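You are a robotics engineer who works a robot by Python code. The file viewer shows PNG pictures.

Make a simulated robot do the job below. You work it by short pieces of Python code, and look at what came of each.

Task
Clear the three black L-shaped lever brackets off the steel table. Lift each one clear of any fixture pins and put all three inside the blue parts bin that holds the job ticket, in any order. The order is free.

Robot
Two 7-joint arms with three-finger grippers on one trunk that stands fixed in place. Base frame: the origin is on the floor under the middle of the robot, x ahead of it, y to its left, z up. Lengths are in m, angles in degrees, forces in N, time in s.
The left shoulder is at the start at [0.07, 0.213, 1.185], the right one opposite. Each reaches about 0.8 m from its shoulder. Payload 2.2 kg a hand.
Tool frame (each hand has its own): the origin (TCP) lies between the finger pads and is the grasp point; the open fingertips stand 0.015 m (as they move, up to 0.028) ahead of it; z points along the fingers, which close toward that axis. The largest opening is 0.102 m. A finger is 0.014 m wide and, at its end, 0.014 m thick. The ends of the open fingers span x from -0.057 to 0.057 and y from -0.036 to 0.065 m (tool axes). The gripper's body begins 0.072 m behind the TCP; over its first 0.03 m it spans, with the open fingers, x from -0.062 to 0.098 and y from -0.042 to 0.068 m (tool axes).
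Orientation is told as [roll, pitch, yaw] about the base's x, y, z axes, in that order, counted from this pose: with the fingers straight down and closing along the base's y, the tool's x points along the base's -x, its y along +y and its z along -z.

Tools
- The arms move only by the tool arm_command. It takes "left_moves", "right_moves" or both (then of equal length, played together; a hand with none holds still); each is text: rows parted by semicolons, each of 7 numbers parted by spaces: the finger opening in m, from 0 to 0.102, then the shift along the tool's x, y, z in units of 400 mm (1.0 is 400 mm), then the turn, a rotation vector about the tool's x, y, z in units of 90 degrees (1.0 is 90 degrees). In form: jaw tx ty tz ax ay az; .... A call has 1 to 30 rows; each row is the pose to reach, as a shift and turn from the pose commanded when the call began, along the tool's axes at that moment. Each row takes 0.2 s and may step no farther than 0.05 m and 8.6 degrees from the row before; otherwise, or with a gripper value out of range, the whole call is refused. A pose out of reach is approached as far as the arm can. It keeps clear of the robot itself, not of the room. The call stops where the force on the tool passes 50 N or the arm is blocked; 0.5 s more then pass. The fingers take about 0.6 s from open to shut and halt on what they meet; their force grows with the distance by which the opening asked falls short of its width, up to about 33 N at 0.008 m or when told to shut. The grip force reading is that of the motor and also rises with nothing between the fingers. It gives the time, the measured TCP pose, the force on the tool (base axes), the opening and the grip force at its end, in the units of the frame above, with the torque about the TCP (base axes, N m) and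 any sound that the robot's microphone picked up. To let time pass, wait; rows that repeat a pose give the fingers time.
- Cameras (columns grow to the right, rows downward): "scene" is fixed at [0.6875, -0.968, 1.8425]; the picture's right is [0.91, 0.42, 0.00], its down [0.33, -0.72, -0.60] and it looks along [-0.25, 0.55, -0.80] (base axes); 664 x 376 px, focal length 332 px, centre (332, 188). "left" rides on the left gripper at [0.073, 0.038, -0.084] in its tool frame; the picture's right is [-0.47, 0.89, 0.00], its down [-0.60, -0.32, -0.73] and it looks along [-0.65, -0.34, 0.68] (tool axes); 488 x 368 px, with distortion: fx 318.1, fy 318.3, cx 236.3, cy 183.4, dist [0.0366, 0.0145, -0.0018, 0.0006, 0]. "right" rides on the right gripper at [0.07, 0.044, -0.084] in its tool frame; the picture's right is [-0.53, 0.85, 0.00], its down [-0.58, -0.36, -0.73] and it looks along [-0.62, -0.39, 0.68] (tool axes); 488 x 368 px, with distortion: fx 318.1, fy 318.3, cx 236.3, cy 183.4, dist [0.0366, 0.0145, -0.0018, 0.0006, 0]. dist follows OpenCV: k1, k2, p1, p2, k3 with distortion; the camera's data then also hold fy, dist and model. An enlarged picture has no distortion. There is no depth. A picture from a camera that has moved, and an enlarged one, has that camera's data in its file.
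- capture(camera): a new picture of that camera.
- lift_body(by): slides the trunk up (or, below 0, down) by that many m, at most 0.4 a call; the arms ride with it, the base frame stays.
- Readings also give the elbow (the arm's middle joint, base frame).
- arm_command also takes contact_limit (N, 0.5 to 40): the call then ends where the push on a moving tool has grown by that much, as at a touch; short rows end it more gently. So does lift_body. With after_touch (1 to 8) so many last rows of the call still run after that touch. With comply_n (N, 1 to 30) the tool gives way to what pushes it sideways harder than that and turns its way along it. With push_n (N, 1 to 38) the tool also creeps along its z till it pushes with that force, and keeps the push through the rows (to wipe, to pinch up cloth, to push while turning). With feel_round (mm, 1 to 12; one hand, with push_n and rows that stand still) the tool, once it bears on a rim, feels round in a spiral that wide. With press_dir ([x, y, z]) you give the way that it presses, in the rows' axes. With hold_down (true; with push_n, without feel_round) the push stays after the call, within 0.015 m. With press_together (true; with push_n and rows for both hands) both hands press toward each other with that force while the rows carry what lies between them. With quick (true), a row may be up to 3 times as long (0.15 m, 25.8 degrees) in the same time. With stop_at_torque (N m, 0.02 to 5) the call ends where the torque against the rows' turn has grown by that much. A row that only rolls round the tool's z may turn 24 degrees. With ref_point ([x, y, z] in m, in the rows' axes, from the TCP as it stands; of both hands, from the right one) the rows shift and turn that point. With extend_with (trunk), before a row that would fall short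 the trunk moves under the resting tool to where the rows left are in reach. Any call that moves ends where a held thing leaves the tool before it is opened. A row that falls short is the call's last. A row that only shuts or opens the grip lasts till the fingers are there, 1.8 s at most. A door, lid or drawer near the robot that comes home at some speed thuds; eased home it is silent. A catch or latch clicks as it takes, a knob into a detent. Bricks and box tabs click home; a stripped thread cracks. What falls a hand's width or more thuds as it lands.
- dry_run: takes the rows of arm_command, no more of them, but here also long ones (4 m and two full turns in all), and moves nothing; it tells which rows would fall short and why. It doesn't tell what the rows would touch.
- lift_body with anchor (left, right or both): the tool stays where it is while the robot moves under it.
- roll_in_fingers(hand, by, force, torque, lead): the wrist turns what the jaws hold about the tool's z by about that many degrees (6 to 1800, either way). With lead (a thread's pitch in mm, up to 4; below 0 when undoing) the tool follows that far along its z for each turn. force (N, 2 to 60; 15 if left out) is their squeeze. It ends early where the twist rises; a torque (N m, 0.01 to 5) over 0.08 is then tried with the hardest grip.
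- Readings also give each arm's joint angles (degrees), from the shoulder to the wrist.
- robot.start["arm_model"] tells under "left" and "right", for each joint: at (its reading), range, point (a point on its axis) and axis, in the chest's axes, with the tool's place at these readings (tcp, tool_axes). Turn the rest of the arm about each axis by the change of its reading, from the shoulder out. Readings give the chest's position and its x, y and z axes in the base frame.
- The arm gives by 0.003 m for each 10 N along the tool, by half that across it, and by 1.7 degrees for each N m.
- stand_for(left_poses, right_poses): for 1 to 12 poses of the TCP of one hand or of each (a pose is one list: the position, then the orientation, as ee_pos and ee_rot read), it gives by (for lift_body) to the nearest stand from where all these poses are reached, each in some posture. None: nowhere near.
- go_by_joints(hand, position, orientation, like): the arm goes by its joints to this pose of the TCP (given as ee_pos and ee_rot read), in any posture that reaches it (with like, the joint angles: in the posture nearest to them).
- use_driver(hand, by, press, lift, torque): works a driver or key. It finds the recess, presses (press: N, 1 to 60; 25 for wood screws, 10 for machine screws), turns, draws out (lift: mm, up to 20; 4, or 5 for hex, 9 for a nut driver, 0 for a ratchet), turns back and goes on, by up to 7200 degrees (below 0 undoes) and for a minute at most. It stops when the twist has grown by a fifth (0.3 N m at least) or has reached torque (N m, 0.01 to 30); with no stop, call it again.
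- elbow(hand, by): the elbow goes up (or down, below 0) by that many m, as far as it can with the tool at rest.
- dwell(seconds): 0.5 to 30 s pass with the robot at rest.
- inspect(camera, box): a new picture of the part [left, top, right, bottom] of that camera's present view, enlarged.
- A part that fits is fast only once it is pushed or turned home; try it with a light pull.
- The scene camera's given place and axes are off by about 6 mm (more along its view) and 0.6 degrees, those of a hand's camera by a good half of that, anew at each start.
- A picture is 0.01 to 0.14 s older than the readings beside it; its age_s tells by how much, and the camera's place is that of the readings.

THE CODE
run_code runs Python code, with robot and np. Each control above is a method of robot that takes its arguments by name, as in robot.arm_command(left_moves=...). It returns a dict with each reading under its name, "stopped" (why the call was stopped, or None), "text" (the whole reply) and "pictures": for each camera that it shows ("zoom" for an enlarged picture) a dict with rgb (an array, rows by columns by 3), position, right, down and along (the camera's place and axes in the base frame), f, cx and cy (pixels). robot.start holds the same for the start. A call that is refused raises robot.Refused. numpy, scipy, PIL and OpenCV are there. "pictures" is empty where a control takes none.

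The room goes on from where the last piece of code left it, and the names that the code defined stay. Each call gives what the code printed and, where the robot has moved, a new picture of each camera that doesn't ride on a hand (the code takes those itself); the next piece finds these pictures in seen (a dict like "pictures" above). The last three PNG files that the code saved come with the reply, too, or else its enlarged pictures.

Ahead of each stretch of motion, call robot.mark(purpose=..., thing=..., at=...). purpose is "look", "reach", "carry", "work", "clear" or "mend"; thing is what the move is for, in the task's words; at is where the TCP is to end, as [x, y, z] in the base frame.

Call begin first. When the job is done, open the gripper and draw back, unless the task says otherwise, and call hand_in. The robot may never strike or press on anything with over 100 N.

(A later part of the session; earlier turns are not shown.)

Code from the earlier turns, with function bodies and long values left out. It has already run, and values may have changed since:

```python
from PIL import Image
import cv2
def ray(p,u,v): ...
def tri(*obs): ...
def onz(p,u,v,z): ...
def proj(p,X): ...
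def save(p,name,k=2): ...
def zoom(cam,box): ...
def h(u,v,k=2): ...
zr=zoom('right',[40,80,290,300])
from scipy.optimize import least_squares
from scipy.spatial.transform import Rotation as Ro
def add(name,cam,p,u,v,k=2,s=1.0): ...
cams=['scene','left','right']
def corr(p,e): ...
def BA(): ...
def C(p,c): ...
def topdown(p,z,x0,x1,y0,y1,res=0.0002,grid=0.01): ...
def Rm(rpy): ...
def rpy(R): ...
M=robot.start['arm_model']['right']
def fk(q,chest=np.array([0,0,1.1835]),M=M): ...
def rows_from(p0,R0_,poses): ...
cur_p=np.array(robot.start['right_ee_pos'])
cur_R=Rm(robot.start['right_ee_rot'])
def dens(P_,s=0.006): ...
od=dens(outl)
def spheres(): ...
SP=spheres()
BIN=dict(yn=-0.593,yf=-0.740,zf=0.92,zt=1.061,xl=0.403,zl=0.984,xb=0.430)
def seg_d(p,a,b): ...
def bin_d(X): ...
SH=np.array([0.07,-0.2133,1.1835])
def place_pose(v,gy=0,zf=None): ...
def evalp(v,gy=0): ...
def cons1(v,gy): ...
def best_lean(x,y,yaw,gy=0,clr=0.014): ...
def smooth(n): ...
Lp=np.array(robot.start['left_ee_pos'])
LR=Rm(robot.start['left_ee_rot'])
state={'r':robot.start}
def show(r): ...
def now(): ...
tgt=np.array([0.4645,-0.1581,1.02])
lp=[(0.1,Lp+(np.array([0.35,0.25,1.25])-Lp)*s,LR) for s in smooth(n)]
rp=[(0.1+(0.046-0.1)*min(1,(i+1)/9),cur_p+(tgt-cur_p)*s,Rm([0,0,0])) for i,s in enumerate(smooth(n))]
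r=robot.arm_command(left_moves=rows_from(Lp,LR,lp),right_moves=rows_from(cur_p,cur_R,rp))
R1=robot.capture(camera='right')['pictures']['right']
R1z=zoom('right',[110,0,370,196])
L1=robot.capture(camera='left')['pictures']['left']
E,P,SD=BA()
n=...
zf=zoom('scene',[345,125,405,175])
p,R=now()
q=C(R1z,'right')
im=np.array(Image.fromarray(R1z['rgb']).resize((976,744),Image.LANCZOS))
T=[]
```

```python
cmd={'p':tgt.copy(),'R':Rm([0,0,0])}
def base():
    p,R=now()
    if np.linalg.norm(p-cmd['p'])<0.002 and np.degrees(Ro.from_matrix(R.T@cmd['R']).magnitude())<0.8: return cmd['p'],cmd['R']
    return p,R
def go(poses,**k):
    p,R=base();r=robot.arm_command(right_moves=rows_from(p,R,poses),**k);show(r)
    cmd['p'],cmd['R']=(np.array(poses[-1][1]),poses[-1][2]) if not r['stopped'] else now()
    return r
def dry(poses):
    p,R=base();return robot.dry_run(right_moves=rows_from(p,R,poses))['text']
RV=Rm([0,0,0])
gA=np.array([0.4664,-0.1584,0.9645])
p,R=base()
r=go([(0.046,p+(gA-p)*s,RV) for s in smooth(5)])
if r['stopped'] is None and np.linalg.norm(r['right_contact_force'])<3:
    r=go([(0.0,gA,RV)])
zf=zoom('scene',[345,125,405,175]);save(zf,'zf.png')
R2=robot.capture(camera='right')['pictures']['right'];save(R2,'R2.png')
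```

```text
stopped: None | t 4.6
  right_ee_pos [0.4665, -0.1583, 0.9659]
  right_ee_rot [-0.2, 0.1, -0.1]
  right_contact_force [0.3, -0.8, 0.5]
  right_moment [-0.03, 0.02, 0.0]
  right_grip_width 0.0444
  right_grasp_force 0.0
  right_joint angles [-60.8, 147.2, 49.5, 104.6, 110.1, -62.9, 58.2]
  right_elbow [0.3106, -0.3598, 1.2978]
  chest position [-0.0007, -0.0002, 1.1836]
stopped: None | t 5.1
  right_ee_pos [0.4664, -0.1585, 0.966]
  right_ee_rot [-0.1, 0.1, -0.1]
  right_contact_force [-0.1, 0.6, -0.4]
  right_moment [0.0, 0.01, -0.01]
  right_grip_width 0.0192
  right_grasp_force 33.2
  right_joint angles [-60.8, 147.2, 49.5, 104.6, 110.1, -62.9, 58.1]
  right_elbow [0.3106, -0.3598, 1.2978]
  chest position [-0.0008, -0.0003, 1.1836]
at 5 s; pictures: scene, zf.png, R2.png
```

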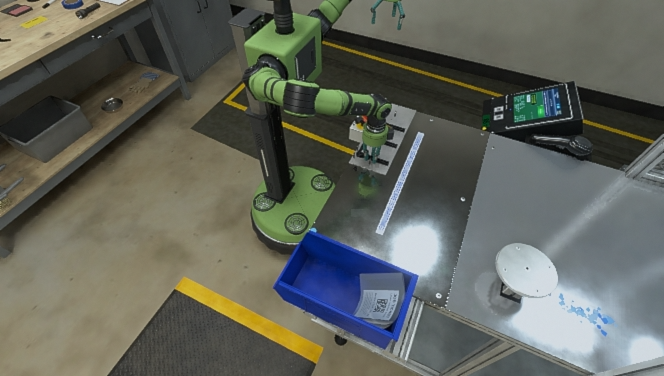

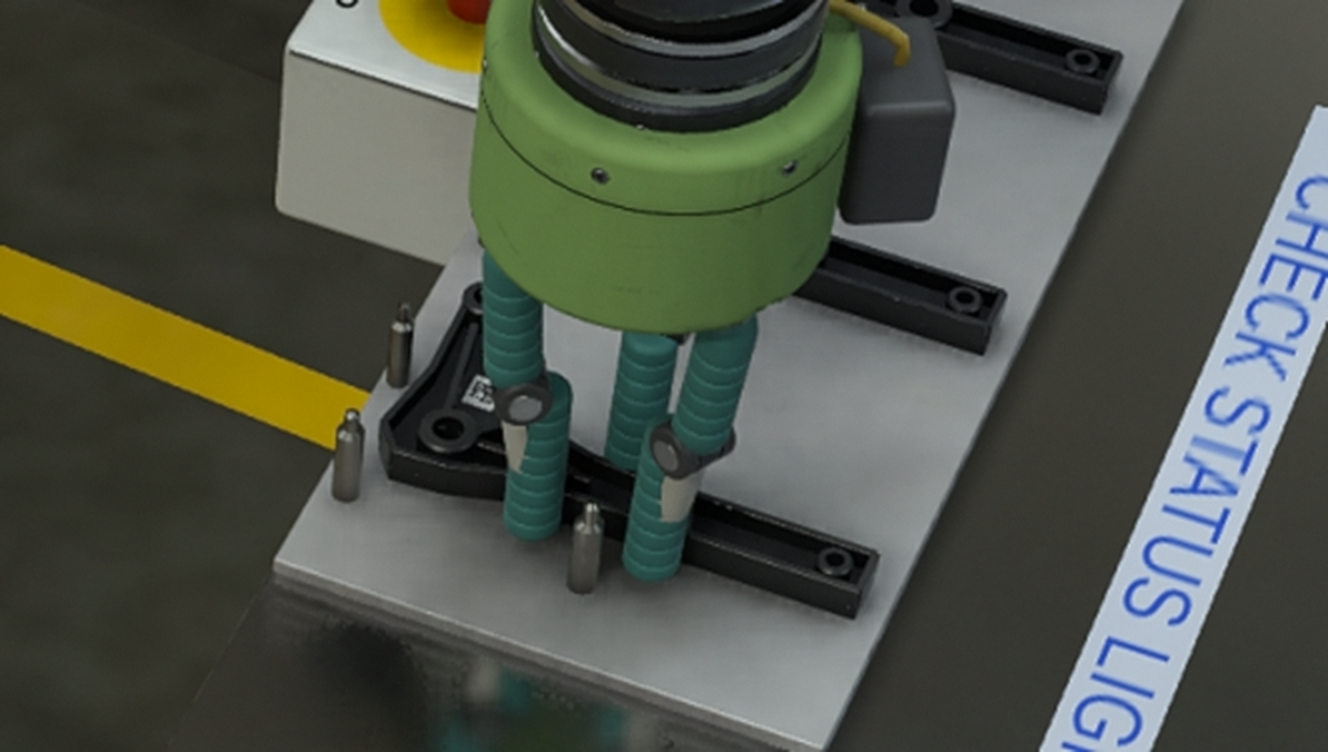

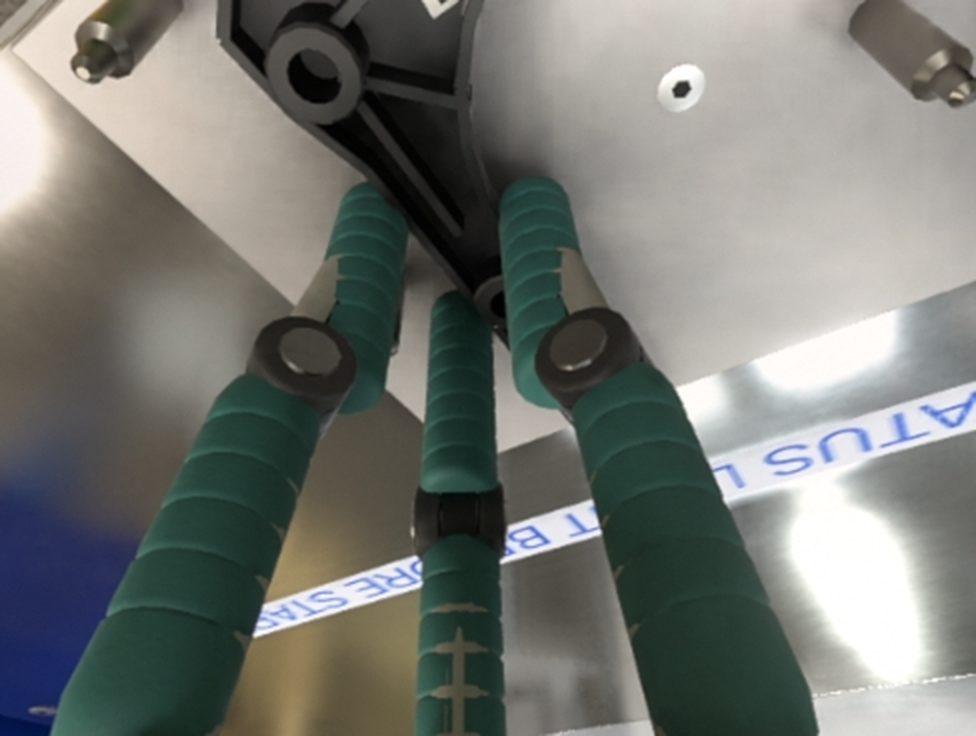

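```python
from scipy.interpolate import CubicSpline, PchipInterpolator
G=np.array([0.4664,-0.1585,0.966])
brk=np.vstack([np.c_[od-[0.0006,0.0003],np.full(len(od),z)] for z in (0.9366,0.949)])-G
com=np.array([0.452,-0.148,0.9366])-G
BIN.update(yn=-0.592,yf=-0.739,zf=0.921)
for yaw in (10,15,20):
    for x,y in ((0.507,-0.691),(0.527,-0.658)): best_lean(x,y,yaw,clr=0.013)
def path(way,jaw,step=0.036,astep=6.0,ease=(True,True)):
    # way: list of (p,R); shape-preserving curve through them, eased at the ends
    Pp=np.array([w[0] for w in way]);R0_=way[0][1]
    V=np.array([Ro.from_matrix(w[1]@R0_.T).as_rotvec() for w in way])
    d=np.r_[0,np.cumsum(np.maximum(np.linalg.norm(np.diff(Pp,axis=0),axis=1)/step,np.degrees(np.linalg.norm(np.diff(V,axis=0),axis=1))/astep))]
    f=PchipInterpolator(d,np.c_[Pp,V]);u=np.linspace(0,d[-1],600);F=f(u)
    c=np.r_[0,np.cumsum(np.maximum(np.linalg.norm(np.diff(F[:,:3],axis=0),axis=1)/step,np.degrees(np.linalg.norm(np.diff(F[:,3:],axis=0),axis=1))/astep))]
    a=[.3,.65] if ease[0] else [];b=[.65,.3] if ease[1] else []
    w=np.array(a+[1]*max(0,int(np.ceil(c[-1]-sum(a+b))))+b);s=np.cumsum(w)/w.sum()*c[-1]
    F=f(np.interp(s,c,u))
    return [(jaw(si/c[-1]) if callable(jaw) else jaw,x[:3],Ro.from_rotvec(x[3:]).as_matrix()@R0_) for si,x in zip(s,F)]
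def check(poses,held=True,v=True):
    for j,p,R in poses:
        S=SP[:,:3]@R.T+p;dg=(bin_d(S)-SP[:,3:]).min(0);b=brk@(R@RV.T).T+p
        if v: print(p,np.round(rpy(R),1),'reach %.3f'%np.linalg.norm(p-0.2135*R[:,2]-SH),'grip',np.round(dg,3),'brk',np.round(bin_d(b).min(0),3) if held else '',round(b[:,2].min(),3))
l=best_lean(0.507,-0.689,15,clr=0.013)
p1,R1_,b1,c1=place_pose([0.507,-0.689,15,*l])
def blend(R,s): return Ro.from_rotvec(Ro.from_matrix(R@RV.T).as_rotvec()*s).as_matrix()@RV
p,R=base()
over=np.array([0.478,-0.672,1.125])
way=[(p,R),(p+[0,0,0.05],R),(np.array([0.4664,-0.28,1.11]),blend(R1_,.25)),(np.array([0.468,-0.50,1.15]),blend(R1_,.75)),(np.array([0.470,-0.62,1.15]),R1_),(over,R1_)]
ps=path(way,0.0);check(ps)
ps2=path([(over,R1_),(np.array([0.492,-0.684,1.06]),R1_),(p1,R1_)],0.0);check(ps2)
print(dry(ps+ps2))
```

```text
(0.507, -0.691, 10) True [-15.2 -19.3] p [ 0.507  -0.691   0.9818] drop 0.027 reach 0.560 [0.0276 0.013  0.0239] [0.0606 0.022  0.019  0.0291]
(0.527, -0.658, 10) False [ -0.2 -31.4] p [ 0.527  -0.658   0.9824] drop 0.028 reach 0.563 [0.0101 0.0385 0.0111] [0.019  0.0642 0.0468 0.0094]
(0.507, -0.691, 15) True [ -8.8 -27.7] p [ 0.507  -0.691   0.9858] drop 0.031 reach 0.560 [0.0422 0.013  0.0195] [0.0628 0.0207 0.0218 0.0295]
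(0.527, -0.658, 15) True [ -4.3 -27.2] p [ 0.527  -0.658   0.9828] drop 0.028 reach 0.560 [0.013  0.0436 0.0172] [0.027  0.0567 0.0407 0.0097]
(0.507, -0.691, 20) False [ -5.5 -32.8] p [ 0.507  -0.691   0.9892] drop 0.034 reach 0.560 [0.0477 0.0123 0.017 ] [0.0665 0.0182 0.0235 0.0311]
(0.527, -0.658, 20) True [ -6.8 -24.1] p [ 0.527 -0.658  0.982] drop 0.027 reach 0.560 [0.013  0.045  0.0214] [0.0341 0.0507 0.0357 0.0108]
(0.507, -0.689, 15) True [-15.5 -18.3] p [ 0.507  -0.689   0.9806] drop 0.026 reach 0.560 [0.0282 0.013  0.0257] [0.0642 0.0195 0.0148 0.0299]
[ 0.4664 -0.1584  0.9748] [0. 0. 0.] reach 0.400 grip [0.378 0.536 0.4  ] brk [0.414 0.574 0.427] 0.945
[ 0.4664 -0.1584  0.9972] [0. 0. 0.] reach 0.401 grip [0.378 0.538 0.404] brk [0.414 0.574 0.427] 0.968
[ 0.4664 -0.1623  1.0309] [-0.1 -0.1  0.1] reach 0.404 grip [0.377 0.536 0.407] brk [0.41  0.57  0.423] 1.001
[ 0.4664 -0.1837  1.0576] [-0.9 -0.8  0.8] reach 0.404 grip [0.361 0.519 0.388] brk [0.387 0.547 0.403] 1.026
[ 0.4664 -0.2114  1.0779] [-1.9 -1.7  1.6] reach 0.405 grip [0.34  0.496 0.363] brk [0.359 0.518 0.377] 1.045
[ 0.4664 -0.2415  1.0943] [-3.1 -2.7  2.6] reach 0.406 grip [0.311 0.471 0.337] brk [0.327 0.487 0.349] 1.059
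[ 0.4664 -0.2732  1.1077] [-4.3 -3.7  3.6] reach 0.408 grip [0.279 0.439 0.309] brk [0.294 0.454 0.32 ] 1.07
[ 0.4664 -0.306   1.1181] [-5.7 -4.7  4.8] reach 0.411 grip [0.247 0.406 0.282] brk [0.261 0.42  0.29 ] 1.078
[ 0.4666 -0.3391  1.1273] [-7.1 -5.8  6. ] reach 0.416 grip [0.215 0.373 0.255] brk [0.227 0.386 0.261] 1.085
[ 0.4668 -0.3726  1.1352] [-8.6 -6.9  7.3] reach 0.422 grip [0.183 0.34  0.23 ] brk [0.193 0.351 0.233] 1.091
[ 0.4671 -0.4063  1.1416] [-10.2  -8.    8.7] reach 0.430 grip [0.152 0.307 0.206] brk [0.16  0.316 0.206] 1.095
[ 0.4674 -0.4404  1.1464] [-11.8  -9.   10.1] reach 0.439 grip [0.123 0.273 0.185] brk [0.128 0.282 0.182] 1.097
[ 0.4677 -0.4746  1.1493] [-13.4 -10.   11.5] reach 0.449 grip [0.095 0.24  0.167] brk [0.097 0.247 0.16 ] 1.098
[ 0.4681 -0.509   1.15  ] [-15.1 -10.9  12.9] reach 0.461 grip [0.073 0.207 0.152] brk [0.069 0.211 0.141] 1.096
[ 0.4684 -0.5434  1.15  ] [-17.  -11.9  14.7] reach 0.472 grip [0.061 0.173 0.144] brk [0.052 0.176 0.128] 1.094
[ 0.4689 -0.5777  1.15  ] [-18.9 -12.9  16.3] reach 0.486 grip [0.057 0.141 0.143] brk [0.042 0.142 0.115] 1.092
[ 0.4697 -0.6121  1.15  ] [-20.  -13.4  17.3] reach 0.505 grip [0.051 0.112 0.14 ] brk [0.033 0.109 0.107] 1.09
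[ 0.4727 -0.645   1.1425] [-20.1 -13.4  17.4] reach 0.527 grip [0.051 0.081 0.134] brk [0.034 0.077 0.099] 1.083
[ 0.4763 -0.6636  1.1307] [-20.1 -13.4  17.4] reach 0.540 grip [0.053 0.06  0.125] brk [0.044 0.055 0.087] 1.071
[ 0.478 -0.672  1.125] [-20.1 -13.4  17.4] reach 0.545 grip [0.057 0.05  0.121] brk [0.051 0.045 0.082] 1.065
[ 0.48   -0.6741  1.1164] [-20.1 -13.4  17.4] reach 0.546 grip [0.054 0.042 0.115] brk [0.05  0.039 0.074] 1.057
[ 0.4841 -0.6782  1.0975] [-20.1 -13.4  17.4] reach 0.548 grip [0.053 0.028 0.101] brk [0.053 0.03  0.056] 1.038
[ 0.4903 -0.6831  1.0683] [-20.1 -13.4  17.4] reach 0.550 grip [0.049 0.019 0.082] brk [0.058 0.025 0.033] 1.009
[ 0.4962 -0.686   1.0387] [-20.1 -13.4  17.4] reach 0.553 grip [0.044 0.016 0.069] brk [0.061 0.022 0.024] 0.979
[ 0.5019 -0.6882  1.009 ] [-20.1 -13.4  17.4] reach 0.556 grip [0.035 0.014 0.055] brk [0.063 0.02  0.023] 0.949
[ 0.5054 -0.6889  0.9896] [-20.1 -13.4  17.4] reach 0.559 grip [0.03  0.013 0.035] brk [0.064 0.02  0.019] 0.93
[ 0.507  -0.689   0.9806] [-20.1 -13.4  17.4] reach 0.560 grip [0.028 0.013 0.026] brk [0.064 0.019 0.018] 0.921
every row is in reach
at 5 s; pictures: scene
```

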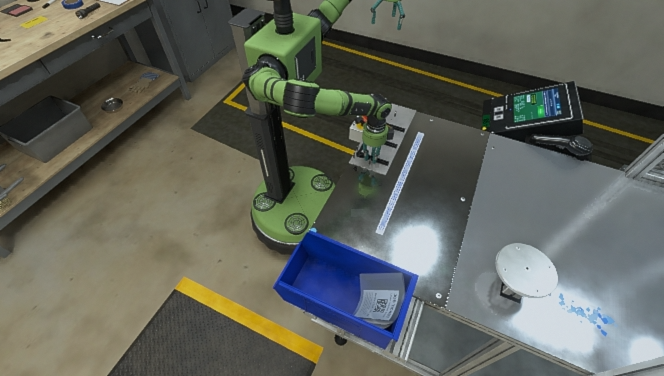

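```python
way[1]=(p+[0,0,0.06],R)
ps=path(way,0.0)
robot.mark(purpose='carry',thing='first black L-shaped lever bracket to the blue parts bin',at=[float(v) for v in p1])
r=go(ps)
R3=robot.capture(camera='right')['pictures']['right']
def overlay_bin(q,name):
    im=np.array(Image.fromarray(q['rgb']).resize((q['rgb'].shape[1]*2,q['rgb'].shape[0]*2),Image.LANCZOS));B=BIN
    im=(255*(im/255.)**0.7).astype(np.uint8)
    for y in (B['yn'],B['yf']):
        for x,z in ((B['xb'],B['zf']),(0.5,B['zf']),(0.55,B['zf']),(0.6,B['zf']),(B['xl'],B['zl']),(0.433,B['zt']),(0.5,B['zt']),(0.55,B['zt']),(0.6,B['zt']),(0.73,B['zt'])):
            if (np.array([x,y,z])-q['position'])@q['along']>0.02:
                u,v=proj(q,np.array([x,y,z]))[0]*2+.5
                if abs(u)<5000 and abs(v)<5000: cv2.circle(im,(int(u),int(v)),2,(255,255,0),-1)
    Image.fromarray(im).save(name)
overlay_bin(C(R3,'right'),'R3.png')
zb=zoom('scene',[265,200,435,345]);overlay_bin(C(zb,'scene'),'zb.png')
```

```text
stopped: None | t 9.7
  right_ee_pos [0.4793, -0.6729, 1.1252]
  right_ee_rot [-20.1, -13.2, 17.7]
  right_contact_force [-0.5, 0.3, -0.7]
  right_moment [0.02, -0.01, 0.06]
  right_grip_width 0.0191
  right_grasp_force 33.1
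  right_joint angles [-41.2, 111.6, 43.1, 51.9, 95.5, -77.0, -37.4]
  right_elbow [0.1725, -0.4859, 1.2698]
  chest position [-0.0007, -0.0002, 1.183]
at 10 s; pictures: scene, R3.png, zb.png
```

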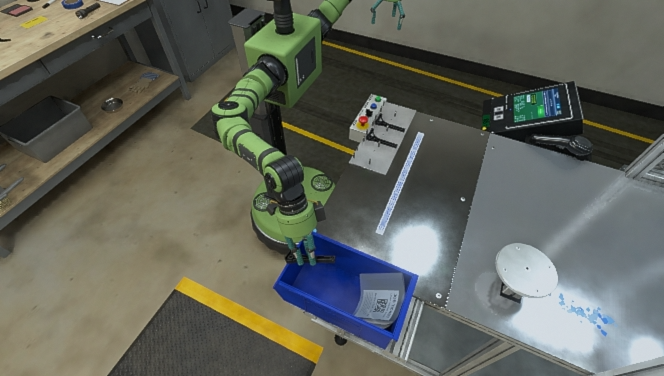

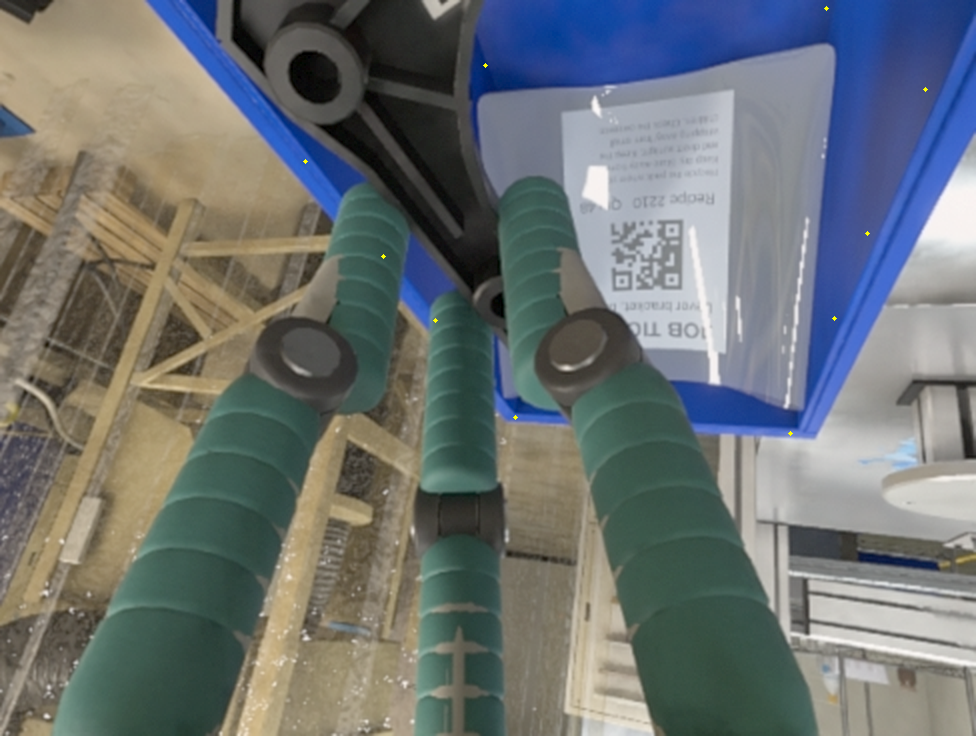

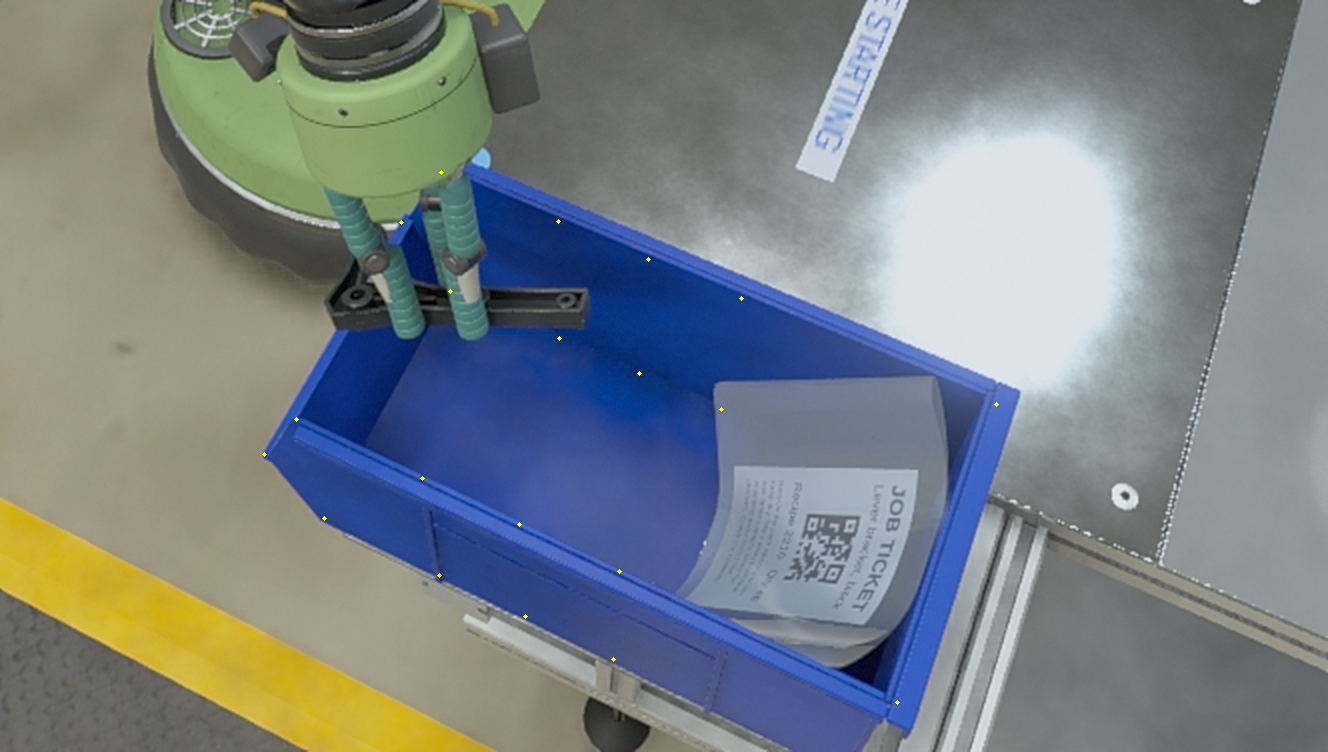

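```python
print('sleeve corners',tri((C(R3,'right'),*h(833,46)),(C(zb,'scene'),*h(715,383))),tri((C(R3,'right'),*h(481,96)),(C(zr,'right'),*h(450,429))))
BIN.update(yn=-0.589,yf=-0.738)
l=np.array([-13.5,-19.5]);v1=[0.505,-0.687,15,*l];print(evalp(v1)['dg'],evalp(v1)['db'],evalp(v1)['reach'])
p1,R1_,b1,c1=place_pose(v1)
p,R=base()
pre=p1+[-0.001,0,0.010]
ps2=path([(p,R),(np.array([0.491,-0.682,1.06]),R1_),(pre,R1_)],0.0,step=0.03);check(ps2)
touch=[(0.0,pre+np.array([0,0,-0.004*(i+1)]),R1_) for i in range(5)]
t=dry(ps2+touch);print(t)
if 'every row' in t:
    r=go(ps2)
    if r['stopped'] is None and np.linalg.norm(r['right_contact_force'])<2.5:
        r=go(touch,contact_limit=2.0)
zb=zoom('scene',[265,200,435,345]);overlay_bin(C(zb,'scene'),'zb.png')
R4=robot.capture(camera='right')['pictures']['right'];save(R4,'R4.png')
```

```text
sleeve corners (array([ 0.5936, -0.5907,  0.948 ]), [0.0004025512604634775, 0.00040255126046341794]) (array([ 0.5932, -0.7348,  0.9485]), [0.000927934664934894, 0.0009279346649347438])
[0.0329 0.0146 0.0258] [0.0641 0.0214 0.0135 0.0318] 0.5597387580849125
[ 0.4797 -0.6735  1.1169] [-19.8 -13.7  17.4] reach 0.546 grip [0.057 0.042 0.116] brk [0.053 0.038 0.074] 1.057
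[ 0.4832 -0.6767  1.0993] [-19.2 -14.4  17.4] reach 0.548 grip [0.055 0.029 0.102] brk [0.054 0.031 0.058] 1.04
[ 0.4887 -0.6807  1.072 ] [-18.6 -15.   17.5] reach 0.551 grip [0.052 0.021 0.083] brk [0.058 0.028 0.035] 1.012
[ 0.494  -0.6835  1.0445] [-18.5 -15.1  17.5] reach 0.553 grip [0.048 0.018 0.069] brk [0.061 0.025 0.025] 0.985
[ 0.4992 -0.6857  1.017 ] [-18.5 -15.1  17.5] reach 0.556 grip [0.041 0.016 0.062] brk [0.063 0.023 0.024] 0.957
[ 0.5025 -0.6867  0.9991] [-18.5 -15.1  17.5] reach 0.558 grip [0.037 0.015 0.044] brk [0.064 0.022 0.021] 0.939
[ 0.504  -0.687   0.9908] [-18.5 -15.1  17.5] reach 0.559 grip [0.035 0.015 0.036] brk [0.064 0.021 0.019] 0.931
every row is in reach
stopped: None | t 11.5
  right_ee_pos [0.5031, -0.6874, 0.9905]
  right_ee_rot [-18.6, -15.1, 17.7]
  right_contact_force [-0.1, 0.5, 0.8]
  right_moment [0.01, -0.02, -0.01]
  right_grip_width 0.0191
  right_grasp_force 32.7
  right_joint angles [-62.1, 114.9, 33.8, 44.4, 117.8, -54.4, -43.9]
  right_elbow [0.2039, -0.4812, 1.2332]
  chest position [-0.0006, -0.0004, 1.1833]
stopped: stopped in row 5 (right hand): the force on the tool changed by as much as was asked; the commanded pose now lies on the row's line, as far along as the tool got | t 12.9
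  right_ee_pos [0.5031, -0.6873, 0.9797]
  right_ee_rot [-18.5, -15.0, 17.6]
  right_contact_force [-0.7, -0.1, -0.4]
  right_moment [-0.03, 0.0, 0.0]
  right_grip_width 0.0191
  right_grasp_force 32.8
  right_joint angles [-63.8, 114.9, 34.0, 44.2, 118.7, -53.1, -44.1]
  right_elbow [0.2082, -0.4793, 1.224]
  chest position [-0.0009, -0.0005, 1.183]
at 13 s; pictures: scene, zb.png, R4.png
```

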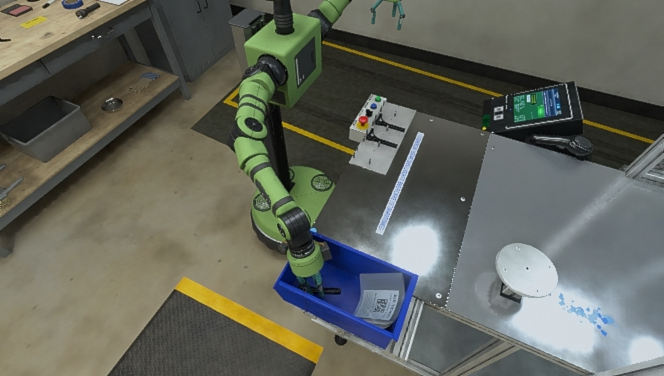

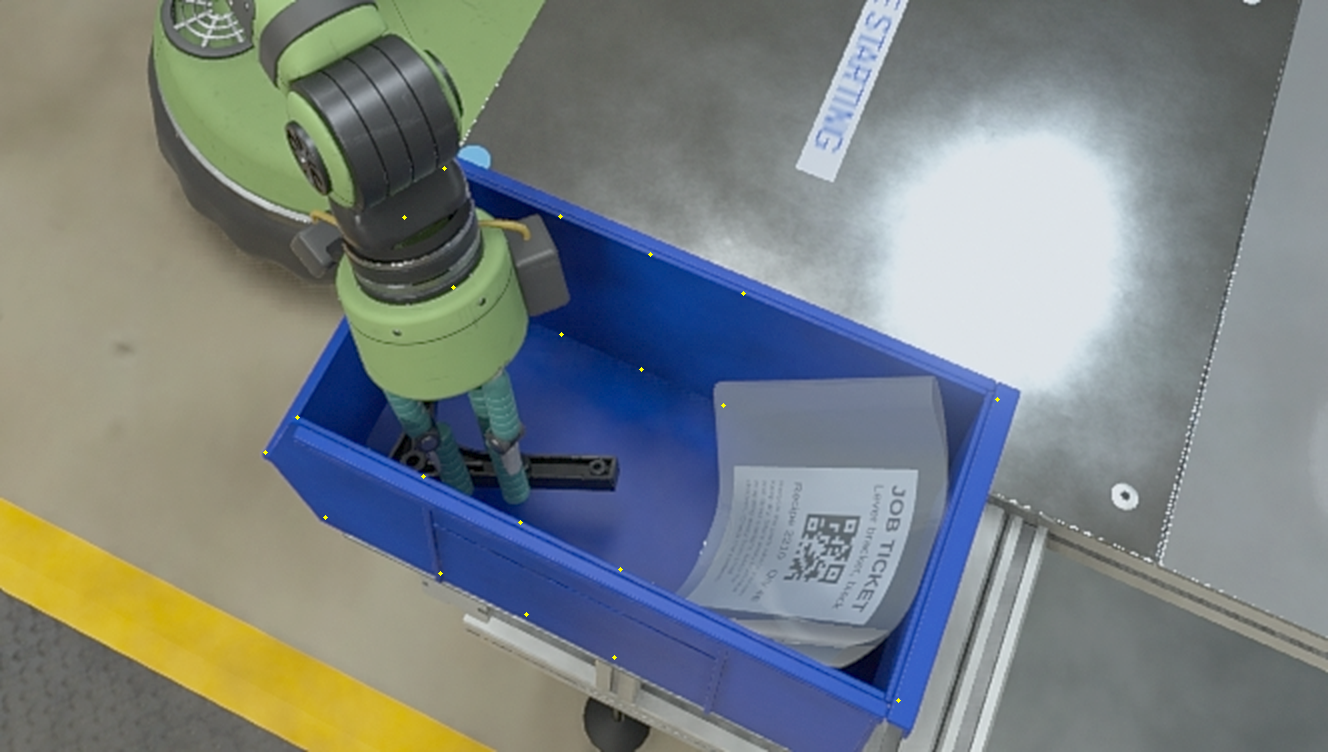

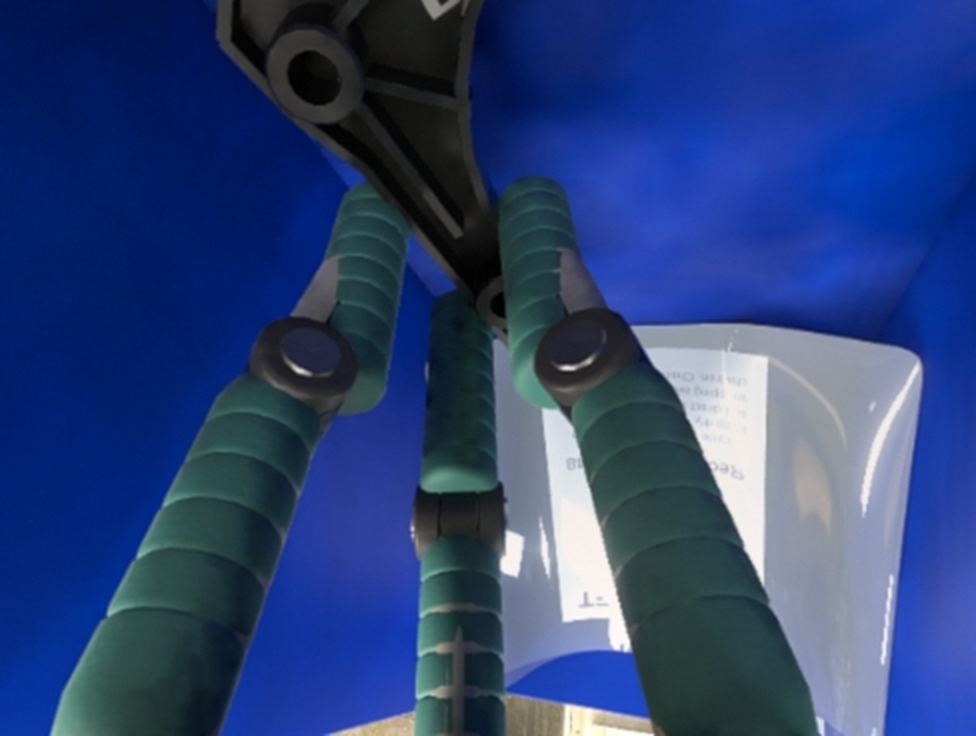

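```python
p,R=base()
robot.mark(purpose='clear',thing='first black L-shaped lever bracket',at=[0.478,-0.668,1.11])
r=go([(0.028,p,R),(0.046,p,R)])
zb=zoom('scene',[275,235,395,320]);overlay_bin(C(zb,'scene'),'zb.png')
R4=robot.capture(camera='right')['pictures']['right'];save(R4,'R4.png')
def out_path(g):
    p,R=base()
    up=[(p,R),(np.array([p[0]-0.014,p[1]+0.005,1.06]),R),(np.array([0.476,-0.652,1.125]),R),(np.array([0.468,-0.56,1.138]),blend(R,.85)),(np.array([0.4664,(g[1]-0.56)/2,1.11]),blend(R,.3)),(g+[0,-0.03,0.075],RV),(g+[0,0,0.04],RV)]
    return path(up,0.046,step=0.04)
gB=np.array([0.4664,-0.0604,0.9650])
ps=out_path(gB);check(ps,held=False);print(len(ps),dry(ps+[(0.046,gB,RV)]))
```

```text
stopped: None | t 13.8
  right_ee_pos [0.5032, -0.6871, 0.9795]
  right_ee_rot [-18.6, -15.0, 17.7]
  right_contact_force [0.1, -0.2, -0.4]
  right_moment [0.02, 0.02, 0.0]
  right_grip_width 0.0444
  right_grasp_force 0.0
  right_joint angles [-63.8, 114.9, 34.0, 44.2, 118.7, -53.1, -44.1]
  right_elbow [0.2082, -0.4793, 1.224]
  chest position [-0.0008, -0.0003, 1.183]
[ 0.5012 -0.6872  0.9913] [-18.5 -15.   17.6] reach 0.558 grip [0.036 0.014 0.037] brk  0.932
[ 0.497  -0.6862  1.0164] [-18.5 -15.   17.6] reach 0.555 grip [0.041 0.015 0.062] brk  0.957
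[ 0.4901 -0.6829  1.0549] [-18.5 -15.   17.6] reach 0.551 grip [0.05  0.019 0.072] brk  0.995
[ 0.4832 -0.674   1.0923] [-18.5 -15.   17.6] reach 0.546 grip [0.05  0.029 0.095] brk  1.033
[ 0.4763 -0.6534  1.1243] [-18.5 -15.   17.6] reach 0.533 grip [0.043 0.062 0.121] brk  1.065
[ 0.4712 -0.6158  1.1337] [-17.5 -14.5  16.7] reach 0.510 grip [0.036 0.099 0.127] brk  1.075
[ 0.4685 -0.5769  1.1375] [-16.  -13.5  15.2] reach 0.489 grip [0.047 0.137 0.13 ] brk  1.081
[ 0.4677 -0.5377  1.1377] [-14.5 -12.6  13.8] reach 0.470 grip [0.048 0.174 0.131] brk  1.083
[ 0.4673 -0.4986  1.1356] [-12.8 -11.4  12.1] reach 0.454 grip [0.066 0.212 0.141] brk  1.083
[ 0.4669 -0.4595  1.1321] [-11.  -10.1  10.4] reach 0.441 grip [0.096 0.251 0.16 ] brk  1.083
[ 0.4667 -0.4206  1.1273] [-9.2 -8.7  8.7] reach 0.429 grip [0.131 0.289 0.184] brk  1.081
[ 0.4665 -0.3818  1.1217] [-7.6 -7.3  7.1] reach 0.420 grip [0.168 0.328 0.213] brk  1.078
[ 0.4664 -0.343   1.1155] [-6.1 -6.   5.7] reach 0.413 grip [0.206 0.367 0.244] brk  1.074
[ 0.4664 -0.3044  1.109 ] [-4.8 -4.9  4.5] reach 0.408 grip [0.245 0.406 0.277] brk  1.07
[ 0.4664 -0.2658  1.1018] [-3.7 -3.8  3.5] reach 0.405 grip [0.283 0.445 0.312] brk  1.065
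[ 0.4664 -0.2276  1.0932] [-2.6 -2.7  2.4] reach 0.405 grip [0.322 0.483 0.347] brk  1.058
[ 0.4664 -0.1897  1.0829] [-1.6 -1.7  1.5] reach 0.407 grip [0.359 0.517 0.382] brk  1.05
[ 0.4664 -0.1526  1.0704] [-0.7 -0.8  0.7] reach 0.411 grip [0.391 0.55  0.417] brk  1.039
[ 0.4664 -0.1166  1.0548] [-0.2 -0.2  0.2] reach 0.416 grip [0.422 0.583 0.451] brk  1.025
[ 0.4664 -0.0833  1.0343] [-0.  0.  0.] reach 0.422 grip [0.452 0.614 0.483] brk  1.005
[ 0.4664 -0.0672  1.0146] [-0.  0.  0.] reach 0.425 grip [0.467 0.628 0.493] brk  0.985
[ 0.4664 -0.0604  1.005 ] [-0.  0.  0.] reach 0.426 grip [0.473 0.635 0.498] brk  0.976
22 right hand would fall short: row 20, 21, 22, 23 (row 20: joint 1, 2 at its end (1 is at the shoulder); short by 0.041 m and 0.0 degrees; another posture of the arm reaches the last pose; with extend_with the robot looks for a place from which the rows are in reach)
at 14 s; pictures: scene, zb.png, R4.png
```

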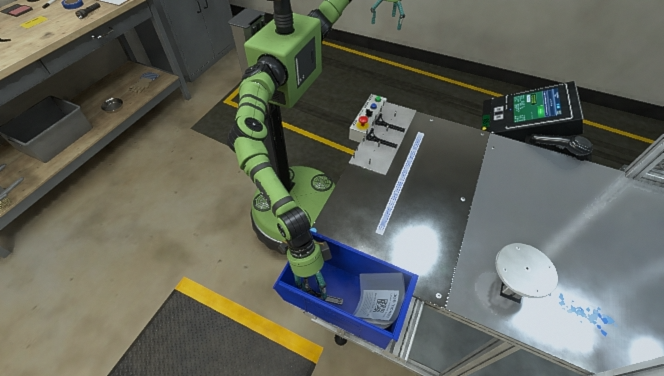

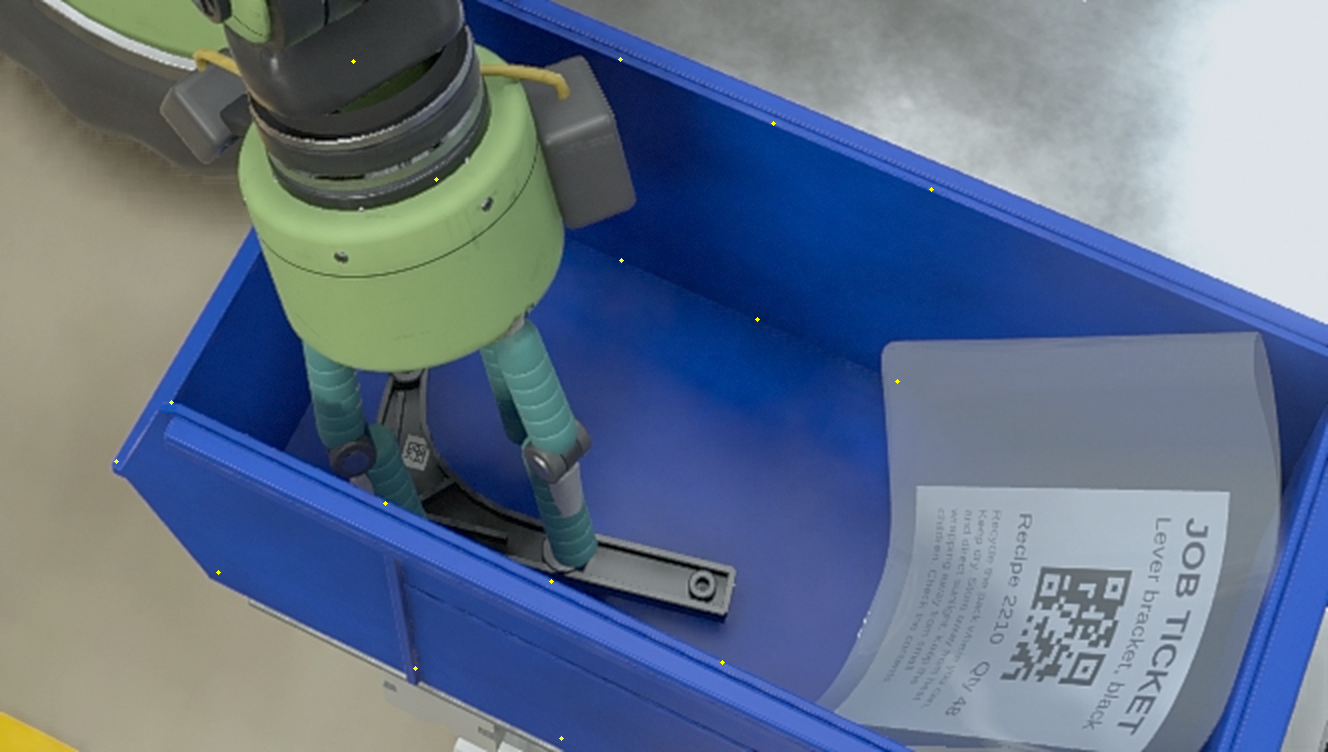

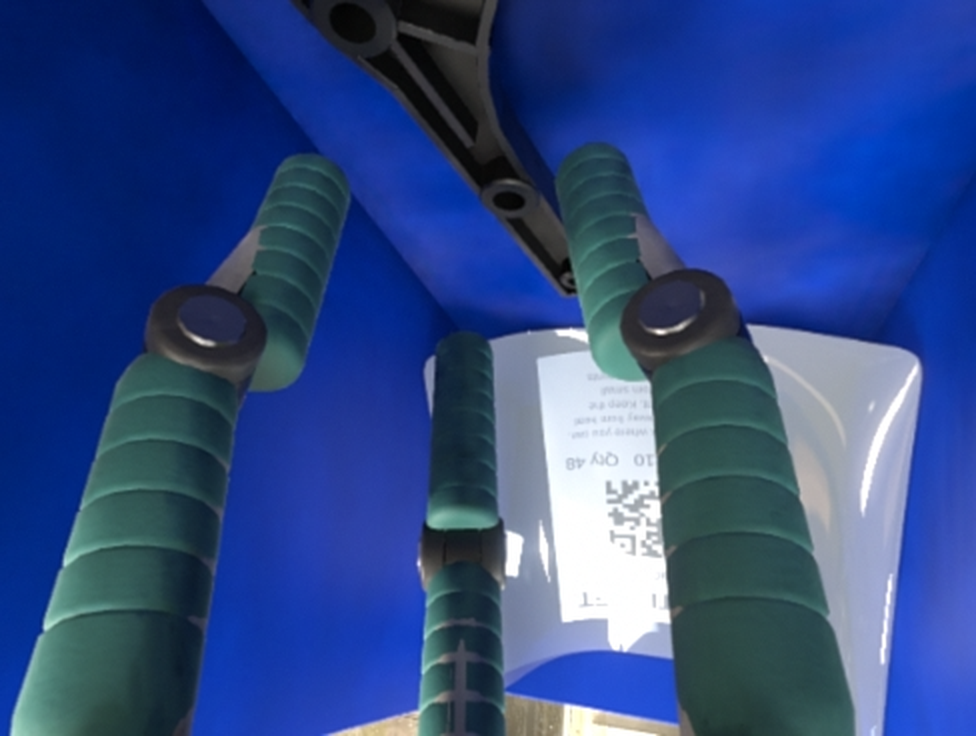

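```python
rng=np.array(M['range'])
def ik(p,R,q0,fix=None):
    def res(q):
        pp,RR,J=fk(q);r=np.r_[(pp-p)*1000,np.degrees(Ro.from_matrix(RR@R.T).as_rotvec())*5,(q-q0)*0.002]
        if fix is not None: r=np.r_[r,(q[fix[0]]-fix[1])*1]
        return r
    o=least_squares(res,np.clip(q0,rng[:,0]+.1,rng[:,1]-.1),bounds=(rng[:,0],rng[:,1]));return o.x,np.linalg.norm(o.fun[:6])
p,R=base()
starts={'in':(np.array([0.474,-0.64,1.135]),R),'rim':(np.array([0.468,-0.56,1.138]),blend(R,.85))}
for nm,(ps_,Rs_) in starts.items():
    qs,e=ik(ps_,Rs_,np.array([-41,115,43,60,95,-77,-30.]),fix=(0,-41));print(nm,np.round(qs),e)
    for q1 in (50,60,70,80,90,100,110):
        qe,e=ik(gB+[0,0,0.085],RV,np.array([q1,20,-80,100,80,-70,70.]),fix=(0,q1))
        T=np.array([fk(qs+(qe-qs)*s)[0] for s in np.linspace(0,1,9)]);El=np.array([fk(qs+(qe-qs)*s)[2][3] for s in np.linspace(0,1,9)])
        print(' ',np.round(qe),round(e,2),'elbow',El[-1],'min elbow z',round(El[:,2].min(),3));print('     x',np.round(T[:,0],3),'\n     y',np.round(T[:,1],3),'\n     z',np.round(T[:,2],3))
```

```text
in [-41. 106.  54.  63.  88. -83. -30.] 5.33119306087325e-05
  [  79.   20.  -61.   97.   81. -115.   72.] 7.68 elbow [ 0.3584 -0.2949  1.1395] min elbow z 1.04
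     x [0.474 0.408 0.38  0.39  0.426 0.465 0.488 0.486 0.466] 
     y [-0.64  -0.661 -0.635 -0.565 -0.463 -0.346 -0.231 -0.132 -0.061] 
     z [1.135 1.079 1.005 0.939 0.906 0.911 0.947 0.997 1.045]
  [  79.   20.  -61.   96.   82. -115.   72.] 5.16 elbow [ 0.3591 -0.2942  1.1426] min elbow z 1.041
     x [0.474 0.408 0.38  0.39  0.427 0.466 0.488 0.486 0.466] 
     y [-0.64  -0.661 -0.634 -0.564 -0.462 -0.344 -0.229 -0.131 -0.061] 
     z [1.135 1.079 1.005 0.939 0.906 0.912 0.949 0.999 1.046]
  [  80.   20.  -62.   96.   82. -115.   72.] 2.65 elbow [ 0.3597 -0.2935  1.1458] min elbow z 1.041
     x [0.474 0.408 0.38  0.391 0.428 0.467 0.489 0.487 0.466] 
     y [-0.64  -0.661 -0.634 -0.563 -0.461 -0.343 -0.228 -0.13  -0.061] 
     z [1.135 1.079 1.004 0.939 0.907 0.913 0.95  1.001 1.048]
  [  81.   20.  -62.   96.   83. -115.   72.] 0.15 elbow [ 0.3603 -0.2928  1.1489] min elbow z 1.042
     x [0.474 0.408 0.38  0.392 0.429 0.468 0.49  0.487 0.466] 
     y [-0.64  -0.661 -0.634 -0.563 -0.46  -0.342 -0.227 -0.13  -0.06 ] 
     z [1.135 1.079 1.004 0.94  0.907 0.914 0.952 1.003 1.05 ]
  [  90.   23.  -75.   96.   92. -105.   72.] 0.0 elbow [ 0.3577 -0.3079  1.191 ] min elbow z 1.06
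     x [0.474 0.413 0.392 0.41  0.451 0.488 0.503 0.491 0.466] 
     y [-0.64  -0.66  -0.63  -0.555 -0.446 -0.323 -0.207 -0.115 -0.06 ] 
     z [1.135 1.081 1.008 0.947 0.92  0.932 0.971 1.015 1.05 ]
  [100.  25. -88.  96. 100. -95.  71.] 0.0 elbow [ 0.3513 -0.3138  1.234 ] min elbow z 1.075
     x [0.474 0.418 0.402 0.428 0.473 0.508 0.513 0.492 0.466] 
     y [-0.64  -0.659 -0.625 -0.544 -0.427 -0.298 -0.18  -0.097 -0.06 ] 
     z [1.135 1.082 1.009 0.95  0.929 0.949 0.989 1.026 1.05 ]
  [ 110.   24. -101.   96.  108.  -86.   69.] 0.0 elbow [ 0.3415 -0.3106  1.2763] min elbow z 1.085
     x [0.474 0.421 0.412 0.446 0.494 0.524 0.518 0.49  0.466] 
     y [-0.64  -0.658 -0.619 -0.529 -0.401 -0.264 -0.147 -0.075 -0.06 ] 
     z [1.135 1.081 1.007 0.951 0.937 0.964 1.005 1.034 1.05 ]
rim [-41. 104.  59.  80.  86. -92. -13.] 8.778563216808543e-05
  [  79.   20.  -61.   97.   81. -115.   72.] 7.68 elbow [ 0.3584 -0.2949  1.1395] min elbow z 1.038
     x [0.468 0.411 0.385 0.392 0.423 0.458 0.48  0.481 0.466] 
     y [-0.56  -0.592 -0.578 -0.522 -0.433 -0.328 -0.222 -0.129 -0.061] 
     z [1.138 1.089 1.023 0.963 0.93  0.932 0.961 1.003 1.045]
  [  79.   20.  -61.   96.   82. -115.   72.] 5.16 elbow [ 0.3591 -0.2942  1.1426] min elbow z 1.039
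     x [0.468 0.411 0.385 0.392 0.423 0.459 0.48  0.481 0.466] 
     y [-0.56  -0.592 -0.578 -0.521 -0.432 -0.326 -0.22  -0.128 -0.061] 
     z [1.138 1.089 1.023 0.964 0.931 0.933 0.963 1.005 1.046]
  [  80.   20.  -62.   96.   82. -115.   72.] 2.65 elbow [ 0.3597 -0.2935  1.1458] min elbow z 1.04
     x [0.468 0.411 0.385 0.393 0.424 0.459 0.481 0.481 0.466] 
     y [-0.56  -0.592 -0.578 -0.521 -0.431 -0.325 -0.219 -0.127 -0.061] 
     z [1.138 1.089 1.023 0.964 0.931 0.934 0.964 1.007 1.048]
  [  81.   20.  -62.   96.   83. -115.   72.] 0.15 elbow [ 0.3603 -0.2928  1.1489] min elbow z 1.04
     x [0.468 0.411 0.385 0.393 0.425 0.46  0.481 0.481 0.466] 
     y [-0.56  -0.592 -0.578 -0.52  -0.43  -0.324 -0.217 -0.126 -0.06 ] 
     z [1.138 1.089 1.023 0.964 0.932 0.935 0.966 1.009 1.05 ]
  [  90.   23.  -75.   96.   92. -105.   72.] 0.0 elbow [ 0.3577 -0.3079  1.191 ] min elbow z 1.058
     x [0.468 0.416 0.396 0.41  0.445 0.478 0.491 0.483 0.466] 
     y [-0.56  -0.589 -0.571 -0.508 -0.412 -0.302 -0.196 -0.111 -0.06 ] 
     z [1.138 1.09  1.026 0.97  0.943 0.952 0.983 1.02  1.05 ]
  [100.  25. -88.  96. 100. -95.  71.] 0.0 elbow [ 0.3513 -0.3138  1.234 ] min elbow z 1.073
     x [0.468 0.42  0.406 0.427 0.464 0.493 0.498 0.483 0.466] 
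     y [-0.56  -0.586 -0.563 -0.493 -0.39  -0.274 -0.168 -0.092 -0.06 ] 
     z [1.138 1.09  1.026 0.973 0.953 0.967 1.    1.03  1.05 ]
  [ 110.   24. -101.   96.  108.  -86.   69.] 0.0 elbow [ 0.3415 -0.3106  1.2763] min elbow z 1.082
     x [0.468 0.423 0.415 0.442 0.482 0.505 0.5   0.479 0.466] 
     y [-0.56  -0.584 -0.554 -0.475 -0.361 -0.238 -0.133 -0.07  -0.06 ] 
     z [1.138 1.088 1.023 0.973 0.961 0.982 1.014 1.037 1.05 ]
at 14 s; pictures: none, as the robot has not moved
```

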